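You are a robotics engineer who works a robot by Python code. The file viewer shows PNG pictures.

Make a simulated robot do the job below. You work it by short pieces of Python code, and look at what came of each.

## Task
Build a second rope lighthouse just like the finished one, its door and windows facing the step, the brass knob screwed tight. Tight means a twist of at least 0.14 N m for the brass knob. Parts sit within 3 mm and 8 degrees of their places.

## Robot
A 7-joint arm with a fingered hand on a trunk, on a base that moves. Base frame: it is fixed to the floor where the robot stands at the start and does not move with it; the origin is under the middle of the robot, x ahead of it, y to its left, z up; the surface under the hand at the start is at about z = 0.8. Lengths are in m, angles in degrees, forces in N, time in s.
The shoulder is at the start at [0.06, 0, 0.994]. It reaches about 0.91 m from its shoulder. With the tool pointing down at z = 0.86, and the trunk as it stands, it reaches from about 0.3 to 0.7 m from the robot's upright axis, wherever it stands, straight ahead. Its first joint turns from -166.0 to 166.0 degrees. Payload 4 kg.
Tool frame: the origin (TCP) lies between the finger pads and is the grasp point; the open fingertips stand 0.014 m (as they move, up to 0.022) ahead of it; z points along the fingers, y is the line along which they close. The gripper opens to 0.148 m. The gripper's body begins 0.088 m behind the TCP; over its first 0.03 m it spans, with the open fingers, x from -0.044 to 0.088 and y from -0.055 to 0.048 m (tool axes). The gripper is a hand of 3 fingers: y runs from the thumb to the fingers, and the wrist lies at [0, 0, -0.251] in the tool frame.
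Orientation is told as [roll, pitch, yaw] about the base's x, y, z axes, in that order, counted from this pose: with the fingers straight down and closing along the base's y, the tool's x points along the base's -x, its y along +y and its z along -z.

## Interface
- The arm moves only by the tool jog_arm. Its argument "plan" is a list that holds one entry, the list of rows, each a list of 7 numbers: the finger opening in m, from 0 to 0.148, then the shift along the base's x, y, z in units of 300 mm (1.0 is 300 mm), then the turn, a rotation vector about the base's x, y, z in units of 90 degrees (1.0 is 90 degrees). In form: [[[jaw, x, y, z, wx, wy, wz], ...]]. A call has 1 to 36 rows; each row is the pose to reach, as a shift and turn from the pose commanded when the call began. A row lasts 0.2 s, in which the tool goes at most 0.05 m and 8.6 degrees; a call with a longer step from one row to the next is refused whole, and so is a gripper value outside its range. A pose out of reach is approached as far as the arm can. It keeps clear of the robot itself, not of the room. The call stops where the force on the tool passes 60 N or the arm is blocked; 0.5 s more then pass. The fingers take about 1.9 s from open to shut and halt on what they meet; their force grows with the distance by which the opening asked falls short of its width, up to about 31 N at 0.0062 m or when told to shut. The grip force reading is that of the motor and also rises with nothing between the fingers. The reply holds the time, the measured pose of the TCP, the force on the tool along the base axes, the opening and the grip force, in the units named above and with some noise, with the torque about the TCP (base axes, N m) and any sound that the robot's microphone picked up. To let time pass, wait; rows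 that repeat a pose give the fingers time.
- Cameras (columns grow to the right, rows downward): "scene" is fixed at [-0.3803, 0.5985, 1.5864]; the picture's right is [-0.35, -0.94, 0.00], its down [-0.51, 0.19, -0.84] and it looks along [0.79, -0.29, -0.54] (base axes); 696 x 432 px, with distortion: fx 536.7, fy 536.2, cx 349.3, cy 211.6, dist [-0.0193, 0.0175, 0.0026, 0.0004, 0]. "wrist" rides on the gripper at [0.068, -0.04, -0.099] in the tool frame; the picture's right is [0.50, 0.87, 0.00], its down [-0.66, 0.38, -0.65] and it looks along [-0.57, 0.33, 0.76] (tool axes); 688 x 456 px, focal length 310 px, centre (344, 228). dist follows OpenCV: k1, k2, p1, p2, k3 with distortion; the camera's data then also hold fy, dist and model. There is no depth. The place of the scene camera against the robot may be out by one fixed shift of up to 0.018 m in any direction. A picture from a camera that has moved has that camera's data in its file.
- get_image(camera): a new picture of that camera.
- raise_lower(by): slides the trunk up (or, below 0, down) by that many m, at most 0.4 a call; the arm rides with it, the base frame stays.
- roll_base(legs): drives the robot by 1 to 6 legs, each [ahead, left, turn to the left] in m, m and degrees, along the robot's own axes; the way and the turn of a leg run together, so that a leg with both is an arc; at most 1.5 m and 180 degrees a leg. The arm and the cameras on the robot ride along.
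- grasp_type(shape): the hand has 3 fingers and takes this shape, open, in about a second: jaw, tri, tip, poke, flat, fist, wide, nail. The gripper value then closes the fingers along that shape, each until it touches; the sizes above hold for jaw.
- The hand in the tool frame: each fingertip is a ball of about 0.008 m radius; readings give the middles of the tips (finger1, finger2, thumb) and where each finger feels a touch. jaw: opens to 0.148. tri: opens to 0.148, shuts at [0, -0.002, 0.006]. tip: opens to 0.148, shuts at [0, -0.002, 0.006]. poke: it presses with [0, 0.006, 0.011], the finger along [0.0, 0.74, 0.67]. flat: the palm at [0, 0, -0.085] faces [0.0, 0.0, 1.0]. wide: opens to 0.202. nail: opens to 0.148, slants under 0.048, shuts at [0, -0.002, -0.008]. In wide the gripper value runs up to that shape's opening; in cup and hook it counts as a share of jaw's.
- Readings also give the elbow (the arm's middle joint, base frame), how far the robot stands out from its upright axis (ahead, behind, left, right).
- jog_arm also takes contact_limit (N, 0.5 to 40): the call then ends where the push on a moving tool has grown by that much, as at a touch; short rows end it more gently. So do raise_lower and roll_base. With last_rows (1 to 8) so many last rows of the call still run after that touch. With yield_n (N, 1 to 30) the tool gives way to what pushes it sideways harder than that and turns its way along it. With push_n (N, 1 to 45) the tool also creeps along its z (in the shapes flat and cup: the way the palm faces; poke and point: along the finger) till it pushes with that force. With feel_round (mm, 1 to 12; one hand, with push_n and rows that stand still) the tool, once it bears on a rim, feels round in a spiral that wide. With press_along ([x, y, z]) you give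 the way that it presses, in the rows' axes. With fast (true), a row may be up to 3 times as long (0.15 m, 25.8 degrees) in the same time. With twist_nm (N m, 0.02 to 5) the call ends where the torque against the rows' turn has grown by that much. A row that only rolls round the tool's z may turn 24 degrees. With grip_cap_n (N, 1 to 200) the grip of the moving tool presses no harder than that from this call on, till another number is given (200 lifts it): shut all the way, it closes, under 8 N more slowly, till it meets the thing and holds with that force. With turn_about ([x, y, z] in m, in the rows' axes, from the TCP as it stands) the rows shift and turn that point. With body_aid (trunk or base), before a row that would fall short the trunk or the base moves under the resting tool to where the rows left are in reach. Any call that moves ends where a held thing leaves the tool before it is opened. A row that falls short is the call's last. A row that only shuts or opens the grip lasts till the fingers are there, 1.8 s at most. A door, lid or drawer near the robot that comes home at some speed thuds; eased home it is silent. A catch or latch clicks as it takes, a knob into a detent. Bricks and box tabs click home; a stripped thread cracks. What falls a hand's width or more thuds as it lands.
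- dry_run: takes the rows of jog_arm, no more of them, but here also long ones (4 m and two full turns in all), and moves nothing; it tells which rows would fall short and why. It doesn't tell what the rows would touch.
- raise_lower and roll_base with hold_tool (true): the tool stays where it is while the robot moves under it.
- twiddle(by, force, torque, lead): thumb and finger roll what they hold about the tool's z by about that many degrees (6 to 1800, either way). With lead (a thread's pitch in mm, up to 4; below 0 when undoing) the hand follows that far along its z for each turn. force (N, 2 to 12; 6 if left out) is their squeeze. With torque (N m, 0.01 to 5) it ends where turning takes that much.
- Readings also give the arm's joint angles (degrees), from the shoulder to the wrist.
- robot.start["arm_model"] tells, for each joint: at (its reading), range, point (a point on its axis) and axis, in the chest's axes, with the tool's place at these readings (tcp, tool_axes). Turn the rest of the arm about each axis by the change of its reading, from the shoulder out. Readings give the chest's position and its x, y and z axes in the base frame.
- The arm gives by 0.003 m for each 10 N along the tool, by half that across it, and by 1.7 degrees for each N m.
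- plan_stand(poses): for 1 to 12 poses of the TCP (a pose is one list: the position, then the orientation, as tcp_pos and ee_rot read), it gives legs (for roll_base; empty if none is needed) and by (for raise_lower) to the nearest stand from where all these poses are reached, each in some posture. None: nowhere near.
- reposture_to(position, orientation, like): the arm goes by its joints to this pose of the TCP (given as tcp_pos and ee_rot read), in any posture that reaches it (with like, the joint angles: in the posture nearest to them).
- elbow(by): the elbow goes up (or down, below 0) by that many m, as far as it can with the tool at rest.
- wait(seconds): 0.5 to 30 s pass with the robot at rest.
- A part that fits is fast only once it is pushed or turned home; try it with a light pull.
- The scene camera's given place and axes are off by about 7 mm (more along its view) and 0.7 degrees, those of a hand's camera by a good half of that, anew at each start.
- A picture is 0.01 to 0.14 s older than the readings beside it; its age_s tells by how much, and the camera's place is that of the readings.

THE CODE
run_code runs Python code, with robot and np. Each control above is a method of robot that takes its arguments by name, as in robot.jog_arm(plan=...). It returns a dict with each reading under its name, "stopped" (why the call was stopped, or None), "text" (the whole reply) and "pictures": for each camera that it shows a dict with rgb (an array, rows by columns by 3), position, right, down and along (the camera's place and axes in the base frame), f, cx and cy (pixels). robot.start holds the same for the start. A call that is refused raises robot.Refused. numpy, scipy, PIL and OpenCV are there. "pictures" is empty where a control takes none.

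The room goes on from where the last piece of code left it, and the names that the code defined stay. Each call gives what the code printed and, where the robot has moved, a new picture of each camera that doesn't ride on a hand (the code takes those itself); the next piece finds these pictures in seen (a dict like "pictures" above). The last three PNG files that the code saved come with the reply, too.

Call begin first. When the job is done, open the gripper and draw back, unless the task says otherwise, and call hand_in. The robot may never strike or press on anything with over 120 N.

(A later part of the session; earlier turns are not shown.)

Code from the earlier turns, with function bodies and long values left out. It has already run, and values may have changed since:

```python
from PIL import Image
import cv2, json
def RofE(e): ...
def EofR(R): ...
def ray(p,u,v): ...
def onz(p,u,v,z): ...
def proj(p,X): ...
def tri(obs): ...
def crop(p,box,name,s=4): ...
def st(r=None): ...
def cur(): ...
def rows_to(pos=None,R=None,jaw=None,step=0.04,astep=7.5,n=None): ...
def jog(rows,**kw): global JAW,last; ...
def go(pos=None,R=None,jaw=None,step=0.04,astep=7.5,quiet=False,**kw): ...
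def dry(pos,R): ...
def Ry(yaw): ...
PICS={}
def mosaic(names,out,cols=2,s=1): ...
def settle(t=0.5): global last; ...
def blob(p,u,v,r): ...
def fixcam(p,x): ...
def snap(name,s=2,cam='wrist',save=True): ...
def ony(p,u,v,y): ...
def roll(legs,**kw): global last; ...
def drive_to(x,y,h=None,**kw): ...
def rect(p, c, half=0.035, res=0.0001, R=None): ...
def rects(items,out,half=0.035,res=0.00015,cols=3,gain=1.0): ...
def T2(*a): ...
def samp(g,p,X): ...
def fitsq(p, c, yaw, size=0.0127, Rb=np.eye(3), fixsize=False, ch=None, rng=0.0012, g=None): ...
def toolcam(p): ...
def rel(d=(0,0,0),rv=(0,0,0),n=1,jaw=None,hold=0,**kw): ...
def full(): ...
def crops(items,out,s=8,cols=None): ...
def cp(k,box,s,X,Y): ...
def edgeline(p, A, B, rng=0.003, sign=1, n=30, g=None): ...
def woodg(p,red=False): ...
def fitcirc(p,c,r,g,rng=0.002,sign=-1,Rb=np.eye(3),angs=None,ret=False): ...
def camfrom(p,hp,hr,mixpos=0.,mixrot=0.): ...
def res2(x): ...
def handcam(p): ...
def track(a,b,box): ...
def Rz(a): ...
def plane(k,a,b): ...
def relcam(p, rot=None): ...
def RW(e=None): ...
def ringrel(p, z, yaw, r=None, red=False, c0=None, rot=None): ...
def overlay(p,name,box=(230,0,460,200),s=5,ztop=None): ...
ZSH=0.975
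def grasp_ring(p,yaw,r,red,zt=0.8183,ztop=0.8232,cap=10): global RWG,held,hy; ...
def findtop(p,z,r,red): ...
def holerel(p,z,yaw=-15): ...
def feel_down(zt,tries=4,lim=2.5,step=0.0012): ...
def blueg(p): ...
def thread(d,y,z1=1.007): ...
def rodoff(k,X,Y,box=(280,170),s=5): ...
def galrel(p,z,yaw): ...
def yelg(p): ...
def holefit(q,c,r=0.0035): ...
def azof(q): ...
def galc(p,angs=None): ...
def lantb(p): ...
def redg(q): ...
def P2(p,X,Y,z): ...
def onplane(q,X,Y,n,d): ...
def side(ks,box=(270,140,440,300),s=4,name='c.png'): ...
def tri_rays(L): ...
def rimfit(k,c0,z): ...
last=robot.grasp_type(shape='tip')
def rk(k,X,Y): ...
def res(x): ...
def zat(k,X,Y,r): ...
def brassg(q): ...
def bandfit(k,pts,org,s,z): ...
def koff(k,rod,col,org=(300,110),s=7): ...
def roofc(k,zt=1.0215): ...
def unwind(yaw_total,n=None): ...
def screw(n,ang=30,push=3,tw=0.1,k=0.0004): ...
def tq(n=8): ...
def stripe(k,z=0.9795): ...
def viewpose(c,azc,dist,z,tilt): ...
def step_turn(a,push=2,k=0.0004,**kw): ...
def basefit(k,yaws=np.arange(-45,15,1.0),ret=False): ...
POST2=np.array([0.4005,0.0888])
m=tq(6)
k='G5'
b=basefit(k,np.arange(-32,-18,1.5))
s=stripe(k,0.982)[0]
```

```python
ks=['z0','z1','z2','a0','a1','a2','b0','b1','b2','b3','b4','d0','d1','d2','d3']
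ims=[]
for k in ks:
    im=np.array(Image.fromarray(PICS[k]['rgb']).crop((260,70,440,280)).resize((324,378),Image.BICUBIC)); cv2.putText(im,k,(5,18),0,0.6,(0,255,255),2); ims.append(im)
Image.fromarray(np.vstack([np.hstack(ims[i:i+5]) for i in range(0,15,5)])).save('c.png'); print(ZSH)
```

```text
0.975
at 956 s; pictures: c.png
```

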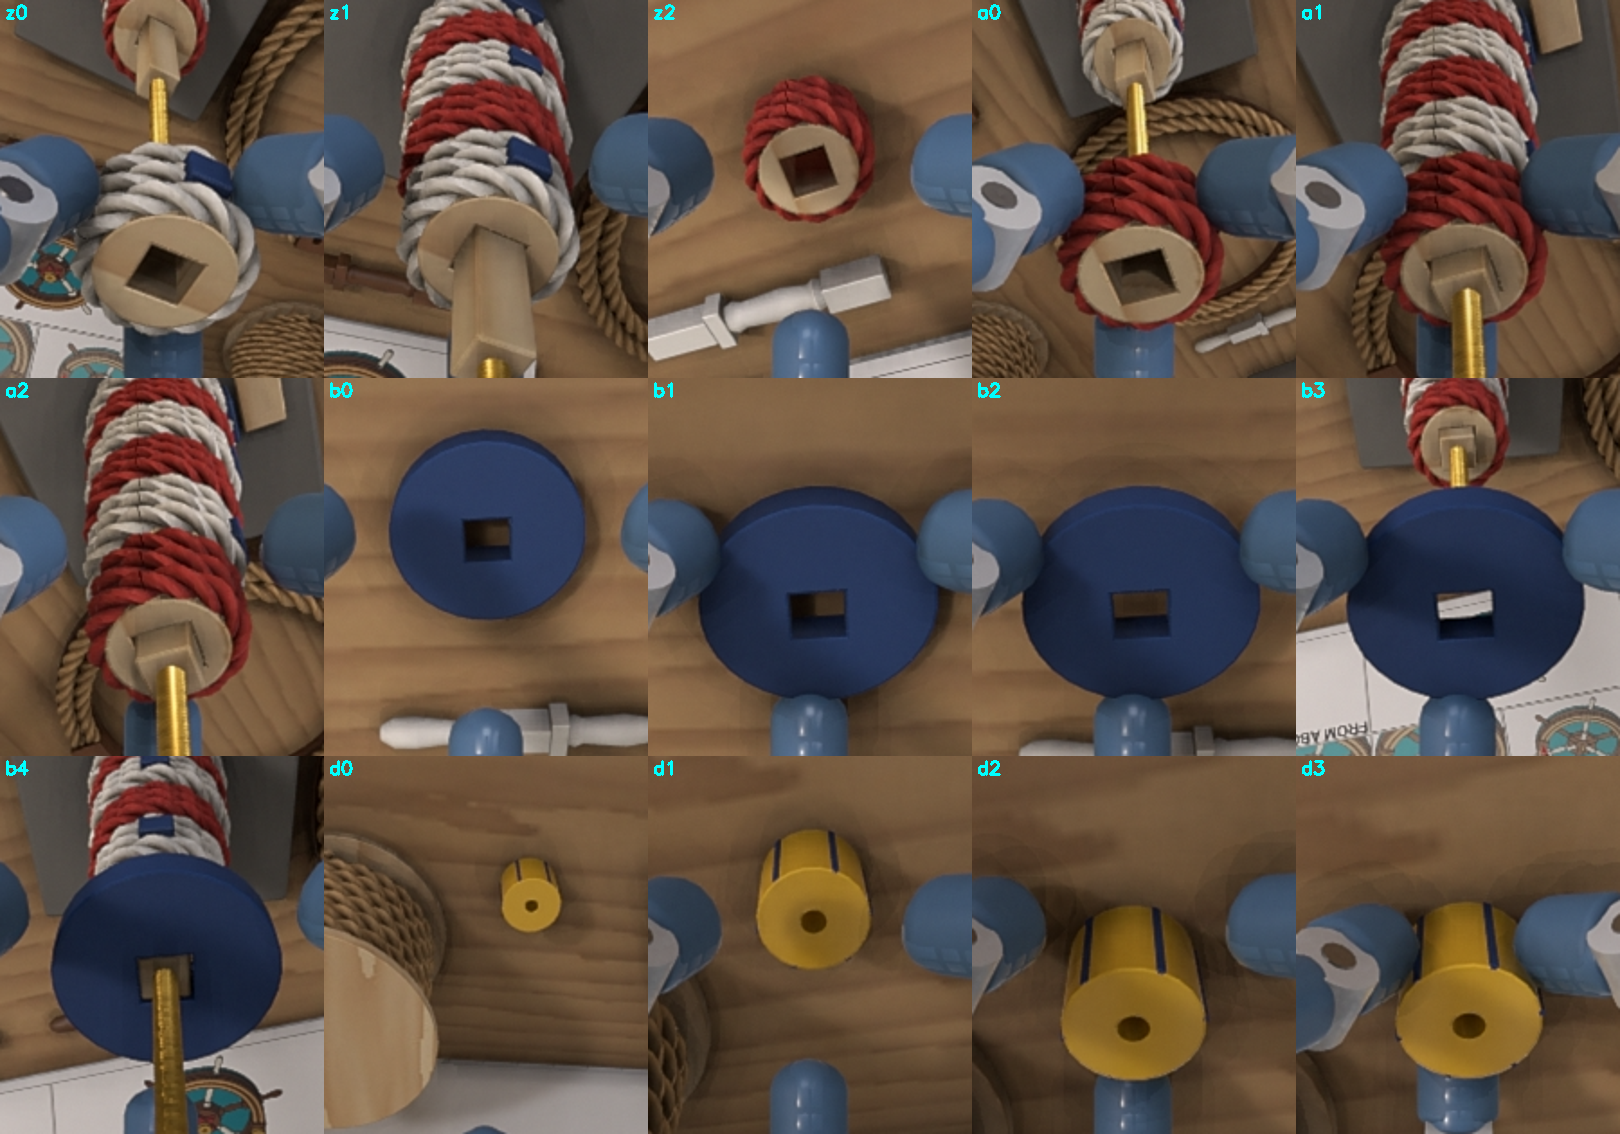

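```python
go((*POST2,1.085),Ry(-35),step=0.015)
last=robot.grasp_type(shape='nail'); JAW=0.148
rel((0,0,0),n=1,jaw=0.051,hold=1); print(last['fingertips'])
go((0.4005,0.0885,1.02),Ry(-35),step=0.006,contact_limit=2.5); settle(); st(); p=snap('G6',save=False)
q=relcam(p); T=np.array(p['state']['tcp_pos']); az=azof(q)
print(fitcirc(q,np.array([-0.002,0.001,1.0105-T[2]]),0.022,redg(q),rng=0.003,angs=np.r_[np.arange(az+45,az+105,3),np.arange(az-105,az-45,3)]))
crop(p,(250,90,450,310),'c.png',5)
```

```text
t 957.9 pos [0.4012, 0.0895, 1.0859] rot [0.0, -0.1, -34.8] F [0.0, 0.2, -0.4] T [0.02, 0.01, -0.02] open 0.0734 gf 0.1 stop None
[[0.0287, 0.016, -0.0061], [-0.0289, 0.0154, -0.0056], [-0.0003, -0.0336, -0.006]]
t 964.3 pos [0.4004, 0.0894, 1.0201] rot [-0.1, 0.0, -35.2] F [0.3, -0.8, -0.8] T [0.0, -0.03, 0.0] open 0.051 gf 0.1 stop None
t 964.8 pos [0.4004, 0.0893, 1.0198] rot [-0.1, 0.0, -35.2] F [0.2, 0.2, 0.3] T [0.0, 0.0, 0.02] open 0.051 gf 0.1 stop None
(array([ 0.00026557, -0.00098287, -0.0093    ]), np.float64(0.02210496330005012), 4.436234345484975e-05)
at 965 s; pictures: scene, c.png
```

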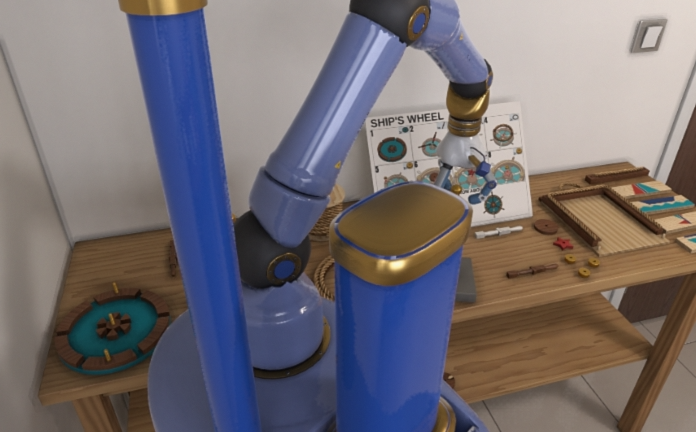

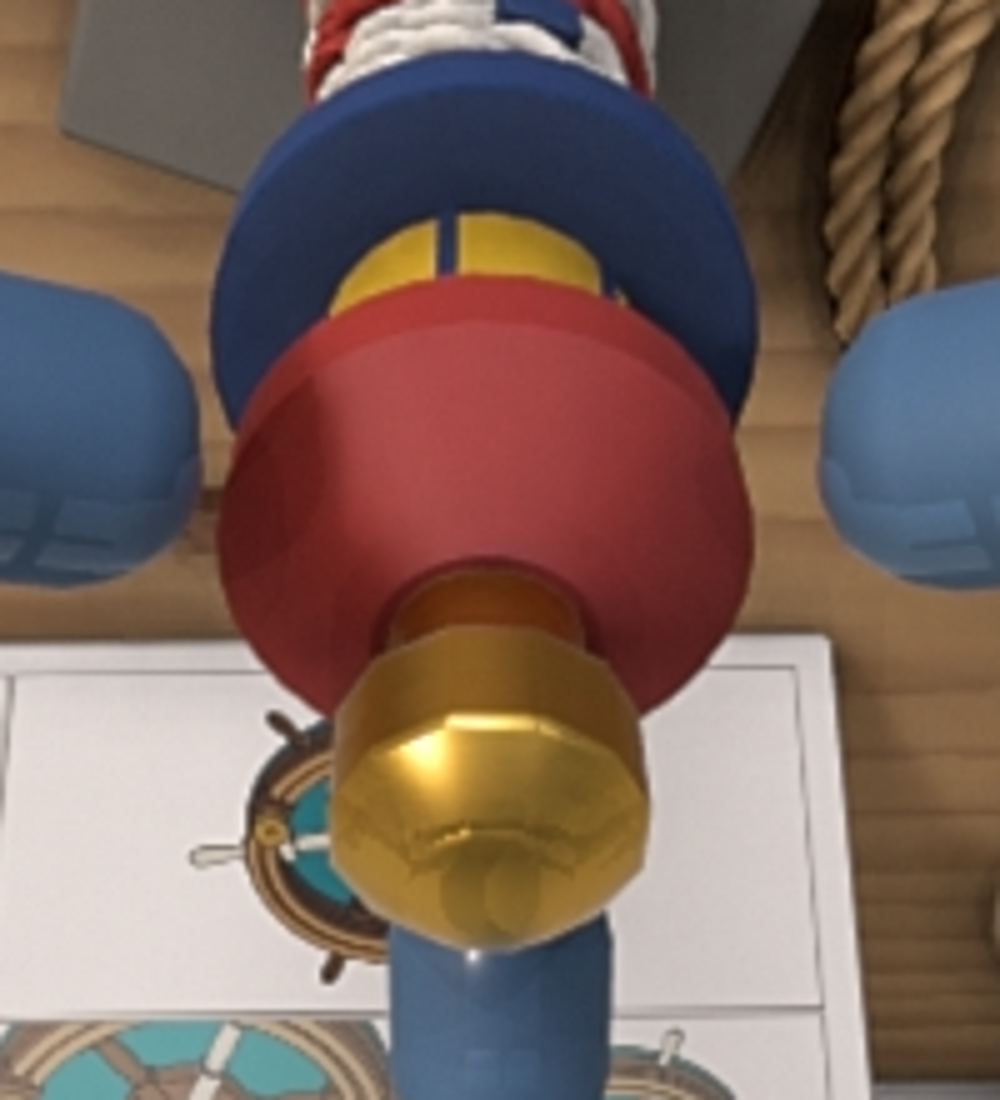

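```python
rel((0.0008,-0.0018,0),n=1,jaw=0.055,hold=1)
rel((0,0,0.9875-last['tcp_pos'][2]),n=12,contact_limit=2.0); print(last['stopped']); settle(); st(); print(last['fingertips'],last.get('touch'))
if not last.get('touch'):
    rel((0,0,0),n=1,jaw=0.048,hold=1)
    rel((0,0,0.982-last['tcp_pos'][2]),n=4,contact_limit=2.0); print(last['stopped']); settle(); st(); print(last['fingertips'],last.get('touch'))
p=snap('G7'); print(galc(p,angs=np.r_[np.arange(60,100,3),np.arange(-100,-60,3)]))
```

```text
None
t 968.6 pos [0.4006, 0.086, 0.9869] rot [0.0, 0.0, -35.2] F [0.6, -0.7, -1.7] T [-0.01, 0.01, 0.0] open 0.0534 gf 0.1 stop None
[[0.0314, 0.018, -0.0043], [-0.0304, 0.0176, -0.0042], [0.0, -0.0355, -0.0047]] None
None
t 971.5 pos [0.4002, 0.0877, 0.9811] rot [-0.1, 0.0, -35.2] F [-0.2, 0.0, 0.2] T [0.01, -0.01, 0.01] open 0.0472 gf 0.0 stop None
[[0.0273, 0.0169, -0.0081], [-0.027, 0.0165, -0.008], [-0.0004, -0.0317, -0.0079]] None
(array([-0.00075323,  0.00165511, -0.0046    ]), np.float64(0.026422484306722404), 8.149580128410406e-05)
at 972 s; pictures: scene, G7.png
```

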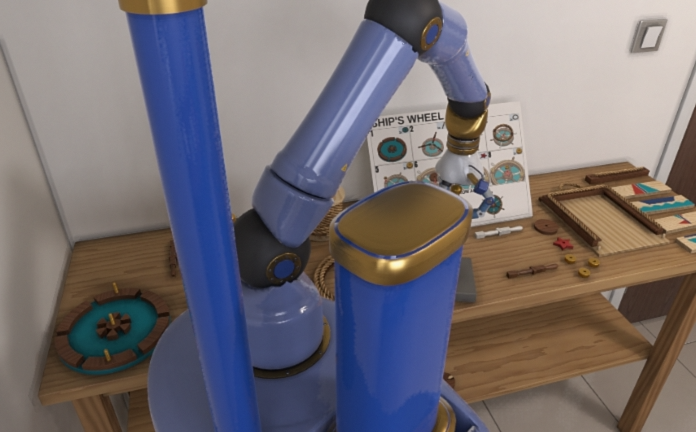

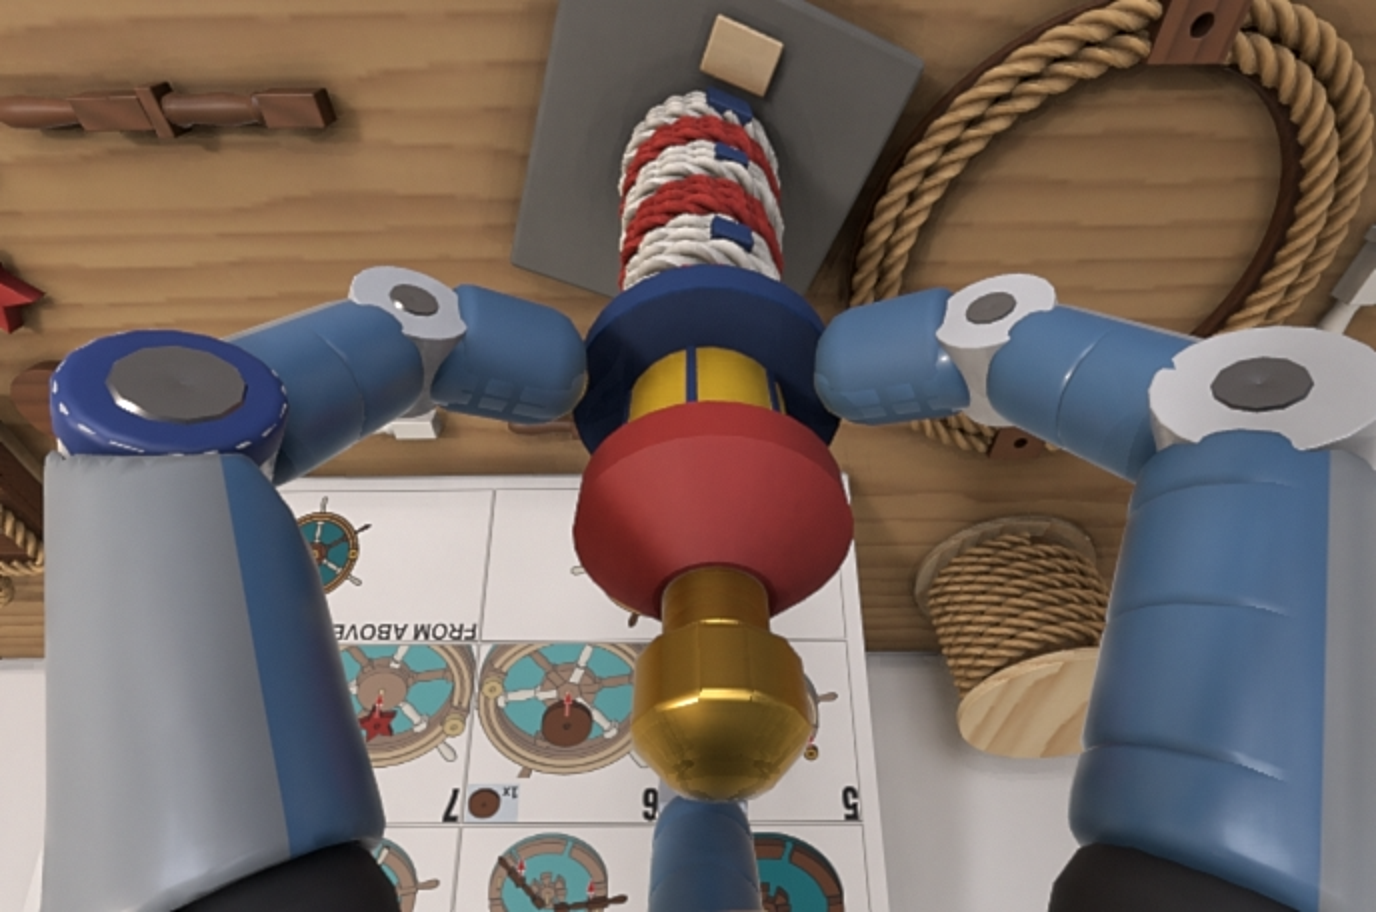

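```python
rel((0.0003,0.0004,0.0004),n=1,hold=1)
rel((0,0,0),n=1,jaw=0.0,hold=6,grip_cap_n=5); settle(); st(); print(last['mean force'],last.get('touch')); snap('G8',save=False)
rel((0,0,0),rv=(0,0,7),n=4,hold=2,twist_nm=0.08); print(last['stopped']); tq(4); snap('G9',save=False)
for k in ('G7','G8','G9'): b=basefit(k,np.arange(-32,-18,1.5)); s=stripe(k,0.982)[0]; print(k,b,s,round((s-b[0][2])%60,1))
side(('G8','G9'),box=(260,0,450,300),s=3)
```

```text
t 974.9 pos [0.4021, 0.0878, 0.9822] rot [-0.1, 0.0, -35.2] F [0.3, 3.0, 0.7] T [0.0, -0.01, 0.01] open 0.0267 gf 5.1 stop None
[0.38, 1.81, 0.29] [[0.0129, 0.0074, -0.0079], [-0.0127, 0.0078, -0.0085], [-0.0001, -0.0157, -0.01]]
None
T mean [ 0.     0.015 -0.042] sd [0.007 0.005 0.026] F [0.47, 2.3, 4.1] gf 4.7 yaw -28.4
G7 (array([ -4.3,   0.6, -25.9]), np.float64(6.23)) 4.5 30.4
G8 (array([ -2.3,  -0.4, -26. ]), np.float64(6.32)) 4.6 30.6
G9 (array([ -1.7,   0.3, -26.3]), np.float64(6.28)) 12.1 38.4
at 979 s; pictures: scene, c.png
```

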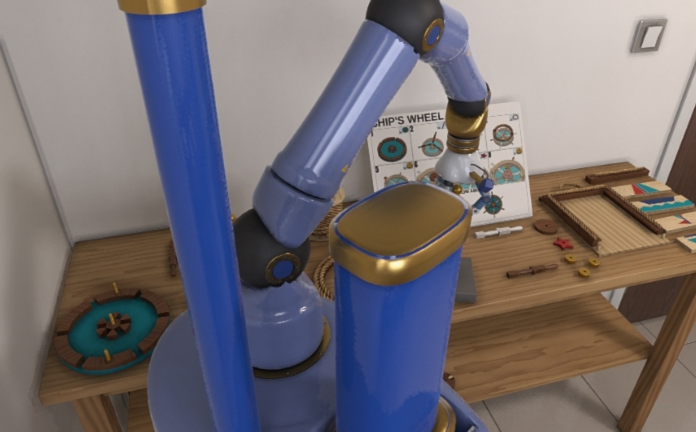

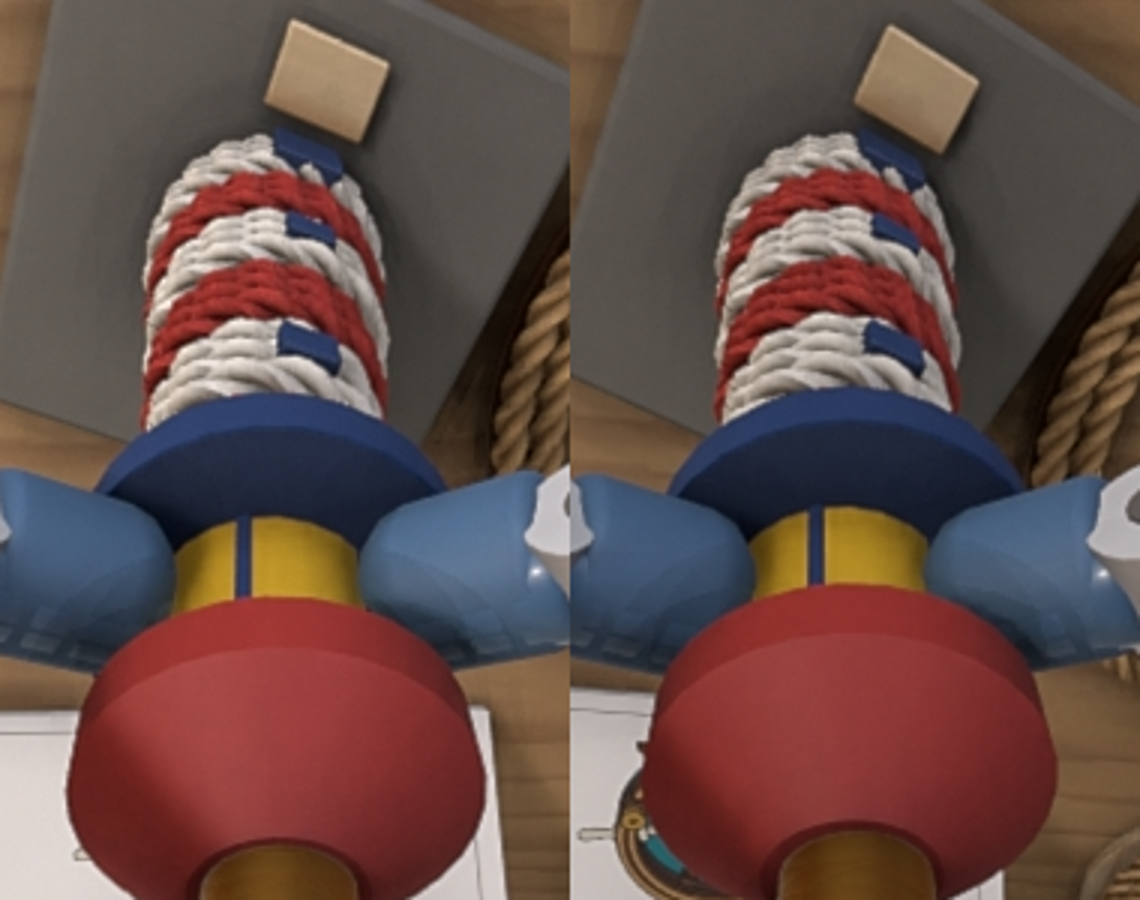

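```python
rel((0,0,0),n=1,jaw=0.047,hold=2); st()
rel((0,0,0.005),n=2,jaw=0.047); rel((0,0,0),n=1,jaw=0.058,hold=1); settle(); print(last.get('touch')); snap('G10',save=False)
rel((0,0,0.04),n=10,contact_limit=2.5); print(last['stopped'])
assert not last['stopped']
go((*POST2,1.09),Ry(-28),step=0.02)
last=robot.grasp_type(shape='tip'); JAW=0.148
rel((0,0,0),n=1,jaw=0.038,hold=1)
go((0.4005,0.0885,1.065),Ry(-35),step=0.01); go((0.4005,0.0885,1.0432),Ry(-35),step=0.004,contact_limit=3); settle(); st(); print(last['joint angles']); snap('T0',save=False)
for k in ('G10','T0'): b=basefit(k,np.arange(-32,-18,1.5)); s=stripe(k,0.98)[0]; print(k,b,s,round((s-b[0][2])%60,1))
side(('k29','T0'),box=(300,110,400,240),s=7)
```

```text
t 981.0 pos [0.4026, 0.0882, 0.9847] rot [0.2, 0.0, -28.4] F [-0.5, -0.5, -1.2] T [-0.01, 0.02, 0.01] open 0.0487 gf 0.0 stop None
None
None
t 986.9 pos [0.4006, 0.0899, 1.0901] rot [0.0, -0.1, -27.9] F [-0.8, 0.0, 0.1] T [0.0, -0.03, 0.01] open 0.0578 gf 0.0 stop None
t 991.5 pos [0.4004, 0.0879, 1.0641] rot [-0.1, 0.0, -35.1] F [0.0, -0.7, 0.8] T [0.01, -0.01, 0.0] open 0.0387 gf 0.0 stop None
t 993.1 pos [0.401, 0.0871, 1.0428] rot [-0.1, -0.1, -35.1] F [0.1, 0.2, -0.4] T [0.0, -0.03, 0.01] open 0.0387 gf 0.1 stop None
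t 993.6 pos [0.4008, 0.0873, 1.0429] rot [-0.1, 0.0, -35.1] F [0.4, 0.2, -0.3] T [0.01, -0.01, 0.03] open 0.0387 gf 0.1 stop None
[107.4, 25.7, 23.5, 99.2, -12.0, 57.5, -109.5]
G10 (array([ -3. ,  -1.1, -26.2]), np.float64(6.27)) 11.5 37.7
T0 (array([ -2.7,  -0.1, -26. ]), np.float64(5.39)) 11.2 37.2
at 994 s; pictures: scene, c.png
```

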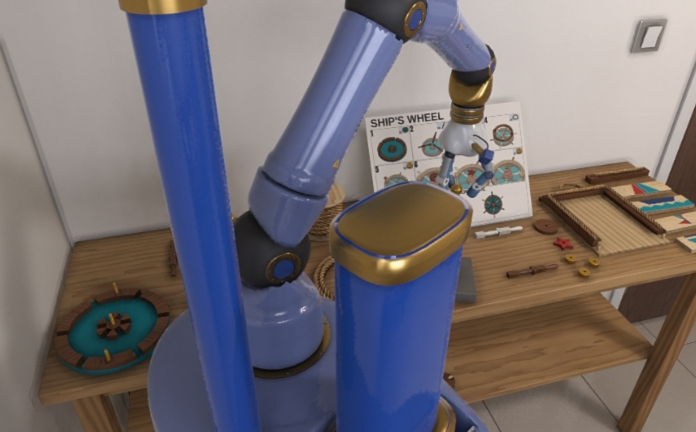

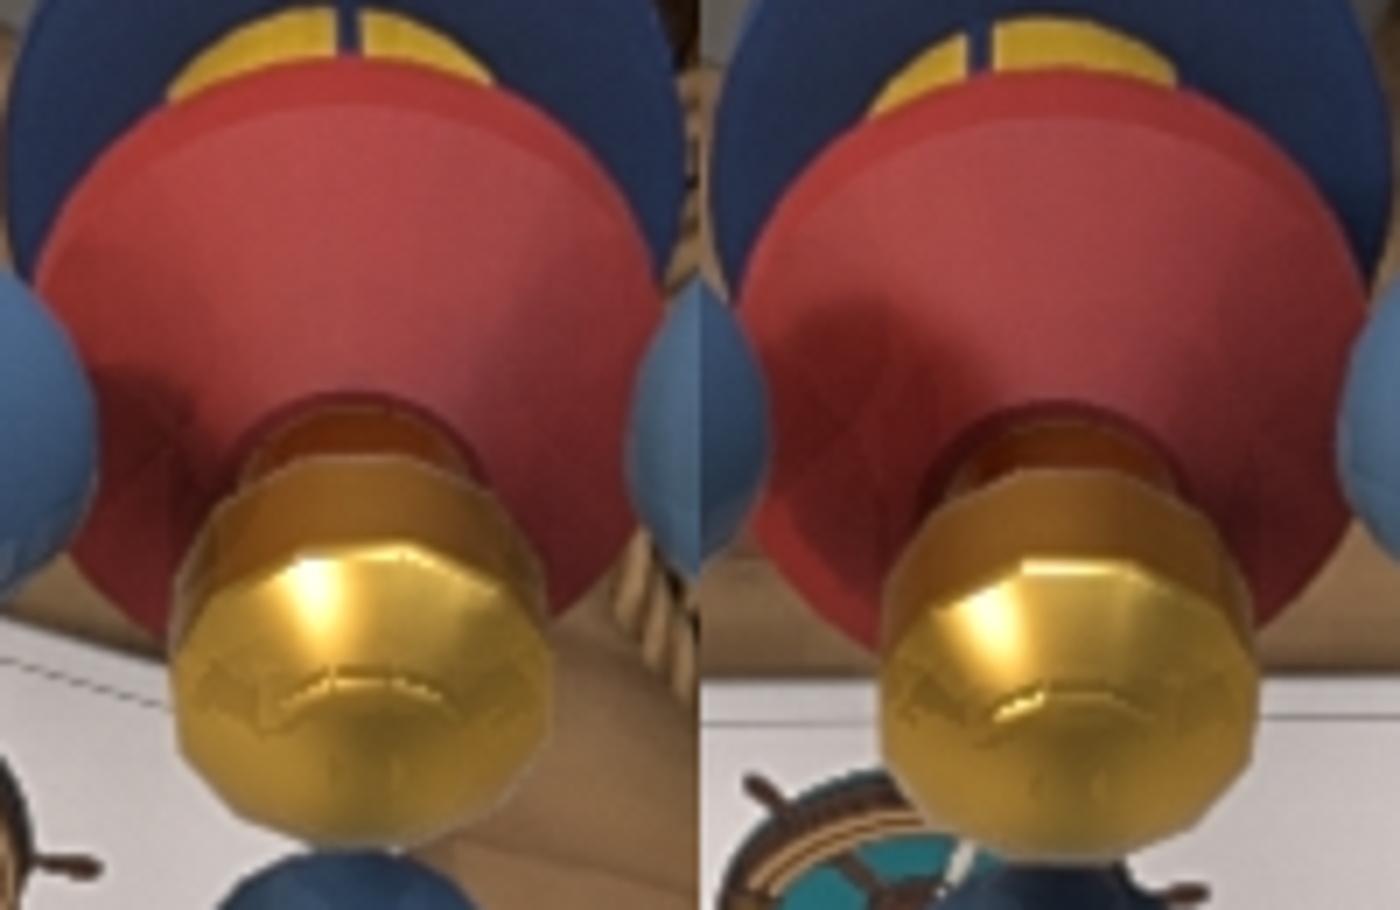

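```python
rel((0.0007,0.0006,0),n=1,hold=1)
rel((0,0,0),n=1,jaw=0.0,hold=5,grip_cap_n=12); settle(); st(); print(last['mean force'],last.get('touch'))
ks=[]
for i,a in enumerate((-30,-30,-30,-30,-30,-20,-20)):
    step_turn(a,push=5,twist_nm=0.12); snap('V%d'%i,save=False); ks.append('V%d'%i)
    if last['stopped'] or abs(last['wrist_torque'][2])>0.17: break
tq(6); p=snap('V9'); ks.append('V9')
for k in ks[-5:]: b=basefit(k,np.arange(-38,-18,1.5)); s=stripe(k)[0]; print(k,b,s,round((s-b[0][2])%60,1))
```

```text
t 997.0 pos [0.3996, 0.0877, 1.0423] rot [-0.1, 0.0, -35.1] F [-1.5, -0.8, -0.7] T [-0.01, 0.02, 0.01] open 0.0172 gf 11.5 stop None
[-1.41, -0.66, 0.04] [[0.0097, 0.0046, 0.006], [-0.0092, 0.0054, 0.0053], [0.0004, -0.0114, 0.0056]]
[0.3999, 0.0878, 1.0409] -64.9 j7 -82.4 F [-0.93, -1.14, 5.54] Tz 0.05 gf 11.8 None
[0.3996, 0.0876, 1.0408] -94.7 j7 -55.5 F [0.11, 0.34, 4.85] Tz 0.05 gf 11.9 None
[0.3995, 0.0878, 1.0407] -124.7 j7 -28.2 F [-0.1, -0.19, 5.53] Tz 0.04 gf 12.4 None
[0.3994, 0.088, 1.0406] -154.9 j7 -0.9 F [-0.26, -0.35, 4.88] Tz 0.08 gf 11.7 None
[0.4005, 0.0885, 1.0406] 175.5 j7 26.0 F [0.05, 0.07, 5.18] Tz 0.01 gf 12.2 None
[0.4007, 0.0886, 1.0405] 155.3 j7 44.5 F [-0.27, -0.38, 5.78] Tz 0.05 gf 11.5 None
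[0.4006, 0.0886, 1.0406] 135.4 j7 62.2 F [0.46, 0.24, 5.6] Tz 0.09 gf 12.0 None
T mean [ 0.01  -0.007  0.073] sd [0.015 0.007 0.021] F [0.66, 1.03, 3.8] gf 11.9 yaw 135.4
V3 (array([ -2. ,  -1.3, -26.4]), np.float64(4.38)) 11.0 37.4
V4 (array([  0.3,  -0.6, -25.9]), np.float64(5.19)) 10.4 36.3
V5 (array([ -0.2,  -0.9, -25.9]), np.float64(5.04)) 8.2 34.1
V6 (array([  0.6,  -2. , -24.8]), np.float64(4.65)) 6.1 30.9
V9 (array([  0.2,  -1.5, -25.4]), np.float64(4.62)) 4.7 30.1
at 1009 s; pictures: scene, V9.png
```

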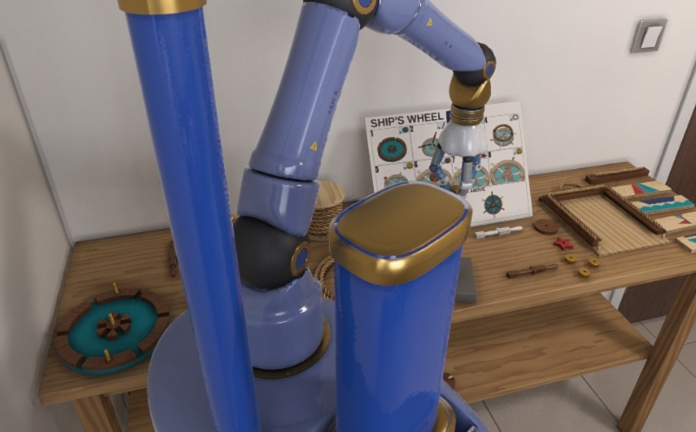

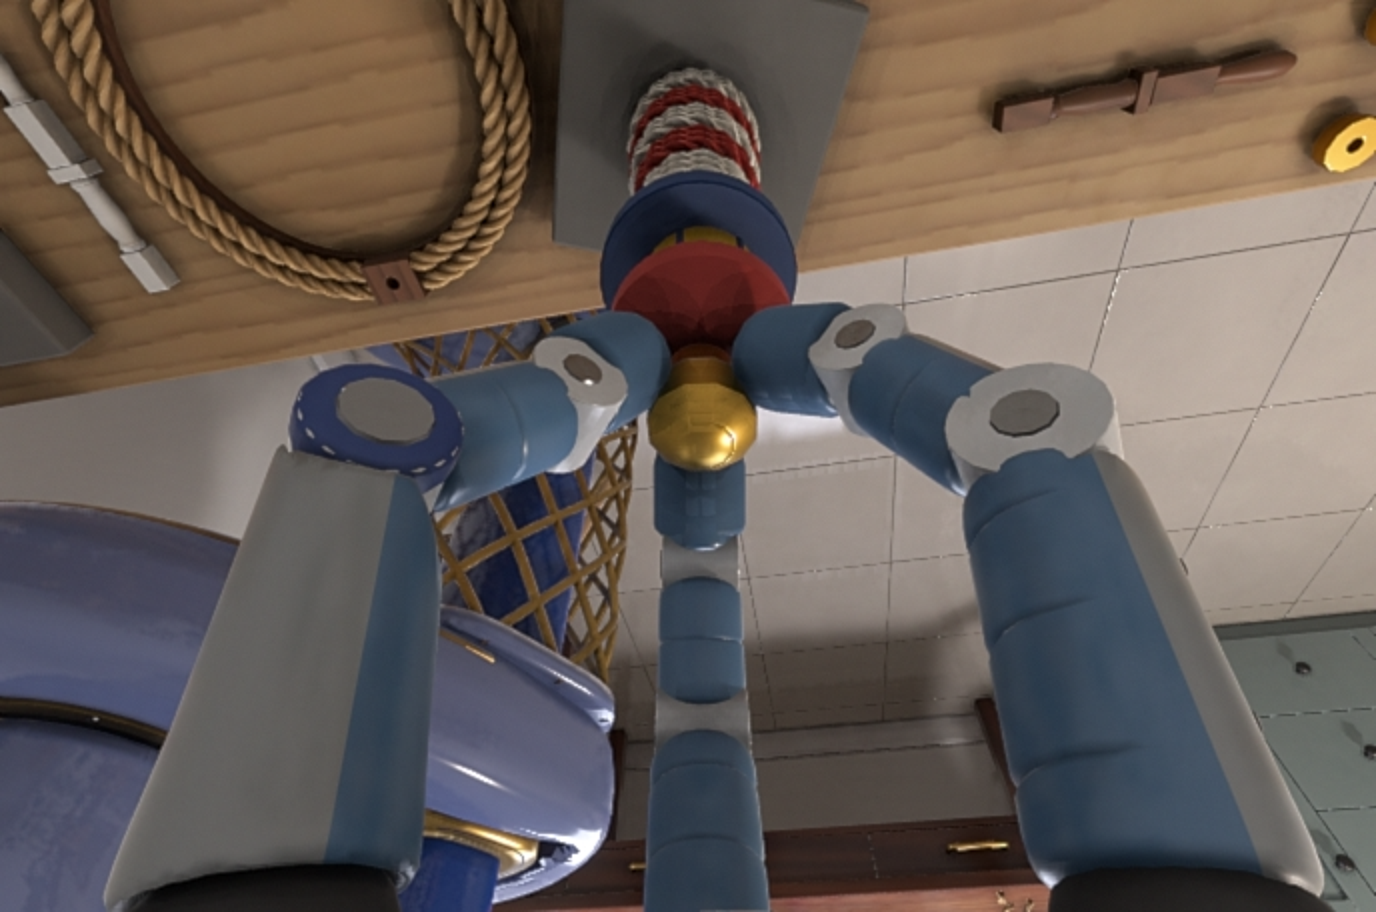

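```python
ks=[]
for i,a in enumerate((-15,-15,-10,-10)):
    step_turn(a,push=5,twist_nm=0.12); m=tq(3); snap('W%d'%i,save=False); ks.append('W%d'%i)
    if m[2]>0.2: break
for k in ks: b=basefit(k,np.arange(-38,-18,1.5)); s=stripe(k)[0]; print(k,b,s,round((s-b[0][2])%60,1))
side([ks[0],ks[-1]],box=(300,110,400,240),s=7)
```

```text
[0.4009, 0.0886, 1.0403] 120.3 j7 75.9 F [-0.12, -0.09, 5.18] Tz 0.08 gf 12.0 None
T mean [0.    0.013 0.07 ] sd [0.016 0.005 0.029] F [-0.31, -0.46, 5.09] gf 11.9 yaw 120.3
[0.4009, 0.0887, 1.0402] 105.6 j7 89.2 F [0.3, 0.32, 5.07] Tz 0.13 gf 12.3 None
T mean [ 0.01  -0.007  0.127] sd [0.016 0.012 0.009] F [0.73, -0.32, 5.11] gf 12.1 yaw 105.6
[0.4002, 0.0878, 1.0416] 95.6 j7 98.2 F [-0.2, -0.24, 5.61] Tz 0.15 gf 11.8 None
T mean [-0.007 -0.01   0.18 ] sd [0.017 0.014 0.014] F [0.2, -0.19, 5.49] gf 12.0 yaw 95.7
[0.4013, 0.0891, 1.041] 85.5 j7 107.0 F [-0.61, -0.36, 4.45] Tz 0.24 gf 12.1 None
T mean [-0.013  0.003  0.21 ] sd [0.012 0.009 0.024] F [-0.28, -1.0, 3.48] gf 11.9 yaw 85.6
W0 (array([ -2.9,  -0.5, -25.7]), np.float64(4.78)) 4.3 30.0
W1 (array([ -2.3,  -2.3, -25.8]), np.float64(5.15)) 3.3 29.1
W2 (array([ -2.7,  -2.5, -25.6]), np.float64(5.3)) 3.1 28.7
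W3 (array([ -1.3,  -0.7, -25.7]), np.float64(5.53)) 3.7 29.4
at 1021 s; pictures: scene, c.png
```

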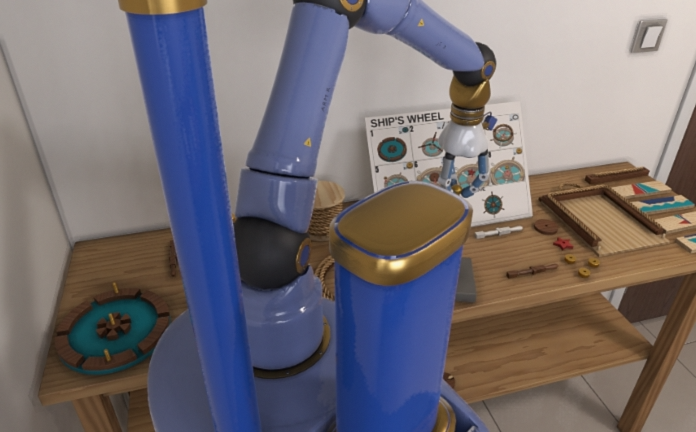

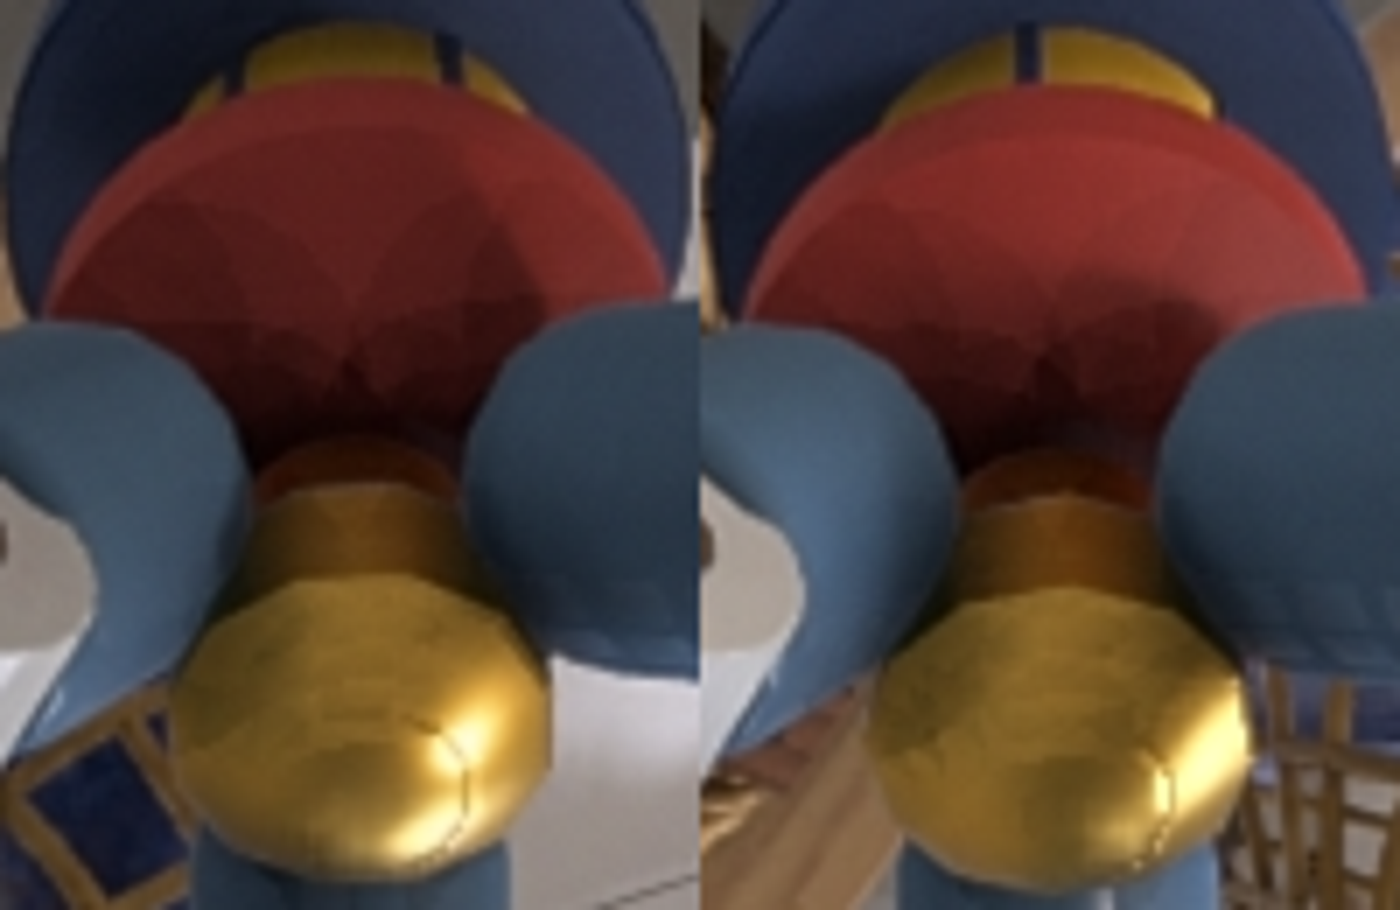

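```python
tq(10); print(last['text'])
rel((0,0,0),n=1,jaw=0.05,hold=1); st(); tq(6); snap('X0',save=False)
rel((0,0,0.05),n=5,hold=1); settle(); st(); p=snap('X1')
for k in ('X0','X1'): b=basefit(k,np.arange(-38,-18,1.5)); s=stripe(k)[0]; print(k,b,s,round((s-b[0][2])%60,1))
```

```text
T mean [-0.016  0.    -0.027] sd [0.033 0.029 0.054] F [4.56, 1.33, 1.91] gf 11.9 yaw 85.0
clock: 1026.1
tcp_pos: [0.4027, 0.0894, 1.0396]
ee_rot: [-0.4, 0.0, 85.0]
contact_force: [4.6, 2.1, 1.8]
mean force: [4.56, 1.33, 1.91]
wrist_torque: [-0.02, 0.0, -0.03]
opening: 0.0003
grasp_force: 11.9
shape: tip
fingertips: [[0.0075, 0.0011, 0.0064], [-0.007, 0.0, 0.0054], [-0.0004, -0.0065, 0.0058]]
joint angles: [65.4, 27.1, -31.0, 99.7, 16.7, 57.6, 107.3]
elbow: [0.3264, 0.3727, 1.4318]
trunk travel left (down, up): [-0.584, 0.006]
robot x, y, heading: [0.1479, 0.4766, 24.9]
stands out: [0.261, 0.306, 0.331, 0.569]
chest position: [0.1461, 0.4789, 1.1482]
chest axes: [[0.9053, 0.4248, -0.0005], [-0.4248, 0.9053, 0.0], [0.0004, 0.0002, 1.0]]
t 1027.8 pos [0.4024, 0.0876, 1.0402] rot [-0.4, -0.1, 85.2] F [-0.4, 0.8, 0.9] T [-0.02, -0.02, -0.01] open 0.0502 gf 0.2 stop None
T mean [ 0.008  0.003 -0.007] sd [0.023 0.014 0.015] F [-0.1, -0.47, 0.4] gf 0.2 yaw 85.2
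t 1032.8 pos [0.3996, 0.0885, 1.0895] rot [-0.4, -0.1, 85.2] F [-0.3, -0.5, -0.2] T [0.02, 0.0, 0.01] open 0.0501 gf 0.1 stop None
X0 (array([ -3. ,  -1.7, -24.9]), np.float64(5.43)) 5.6 30.5
X1 (array([ -3.3,  -0.2, -24.8]), np.float64(4.9)) 5.2 30.0
at 1033 s; pictures: scene, X1.png
```

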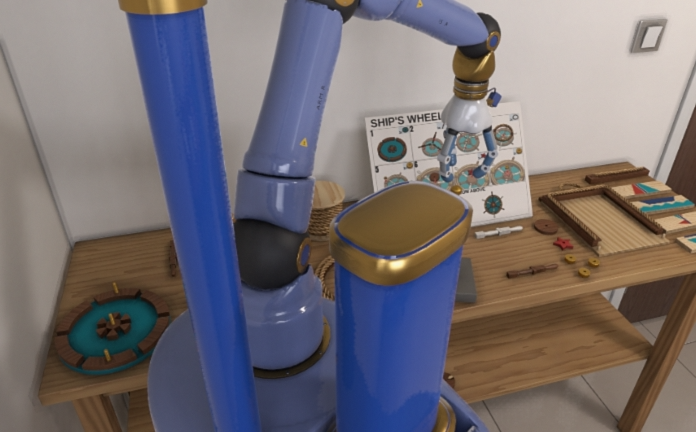

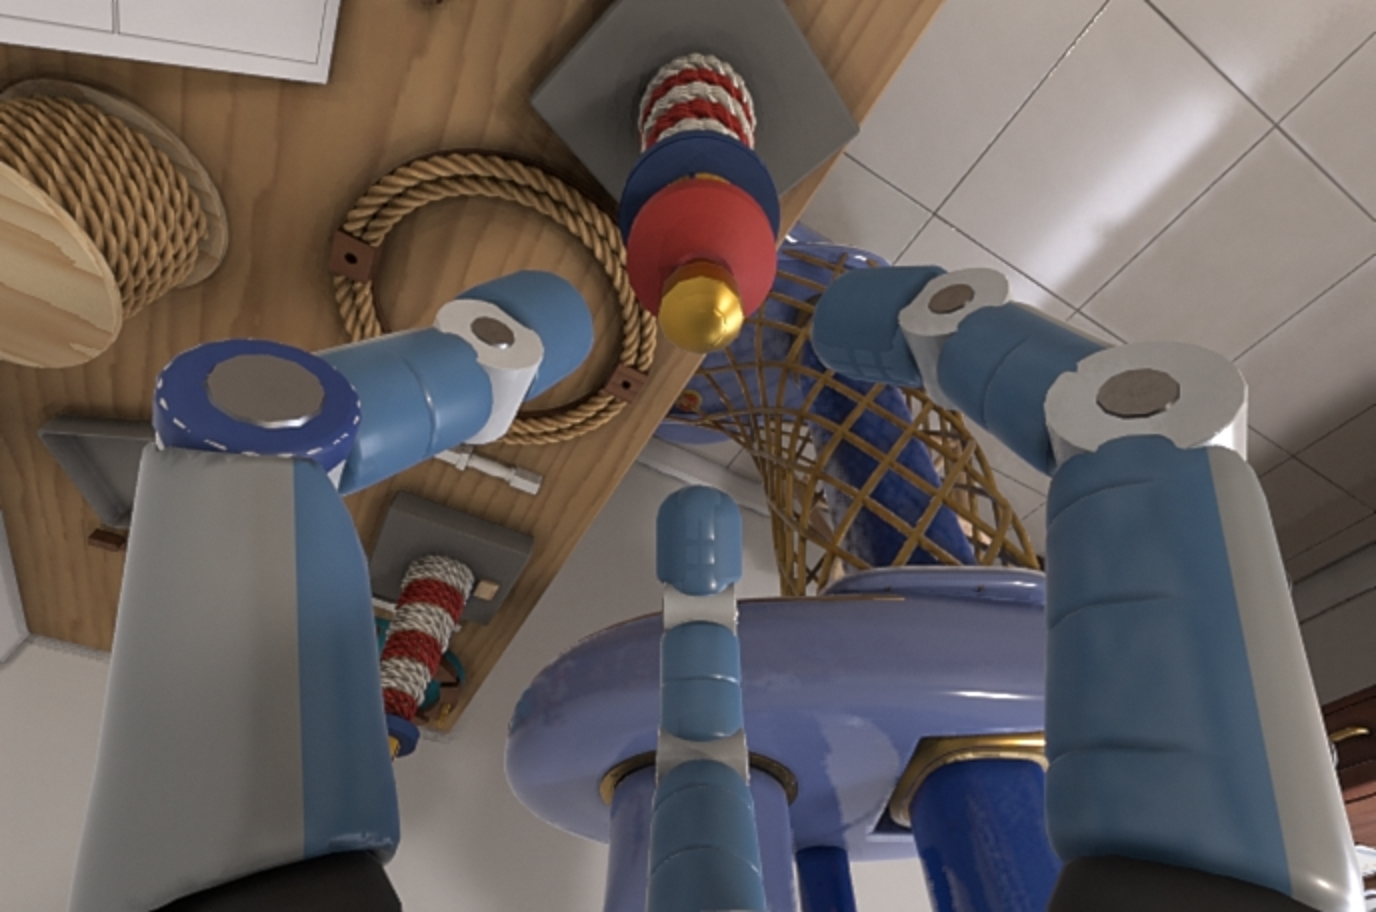

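```python
go((0.4003,0.0883,1.0425),Ry(85.5),jaw=0.04,step=0.006,contact_limit=3); settle(); st(); snap('X2',save=False)
side(('W3','X0','X2'),box=(305,130,400,240),s=6)
```

```text
t 1035.2 pos [0.4001, 0.0864, 1.0429] rot [0.3, 0.3, 85.2] F [-0.3, 0.8, -0.5] T [0.04, 0.01, 0.05] open 0.0389 gf 0.0 stop None
t 1035.7 pos [0.4002, 0.0864, 1.0429] rot [0.2, 0.3, 85.2] F [1.0, 0.6, -0.8] T [0.0, -0.01, -0.01] open 0.0389 gf 0.1 stop None
at 1036 s; pictures: scene, c.png
```

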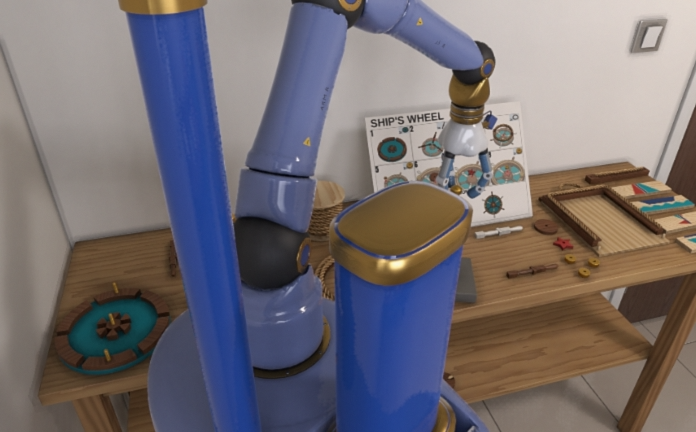

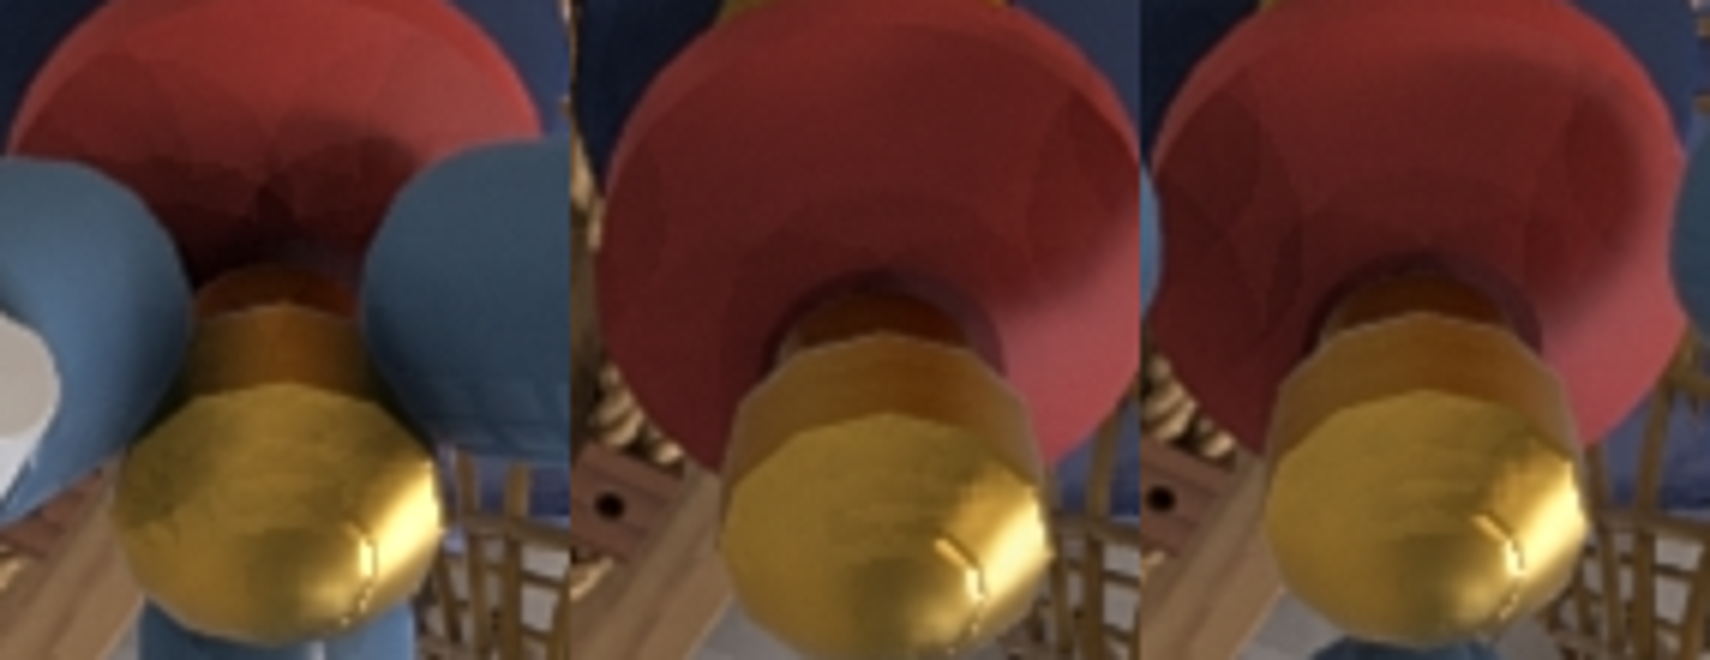

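```python
rel((-0.0012,0.0018,0.0003),rv=(0,0,14),n=3,hold=2); settle(); st(); snap('X3',save=False)
side(('k29','X3'),box=(300,110,400,240),s=7)
```

```text
t 1037.2 pos [0.3991, 0.0897, 1.0424] rot [0.3, 0.3, 99.4] F [0.1, 0.7, -0.2] T [0.0, 0.04, -0.02] open 0.0389 gf 0.0 stop None
at 1037 s; pictures: scene, c.png
```

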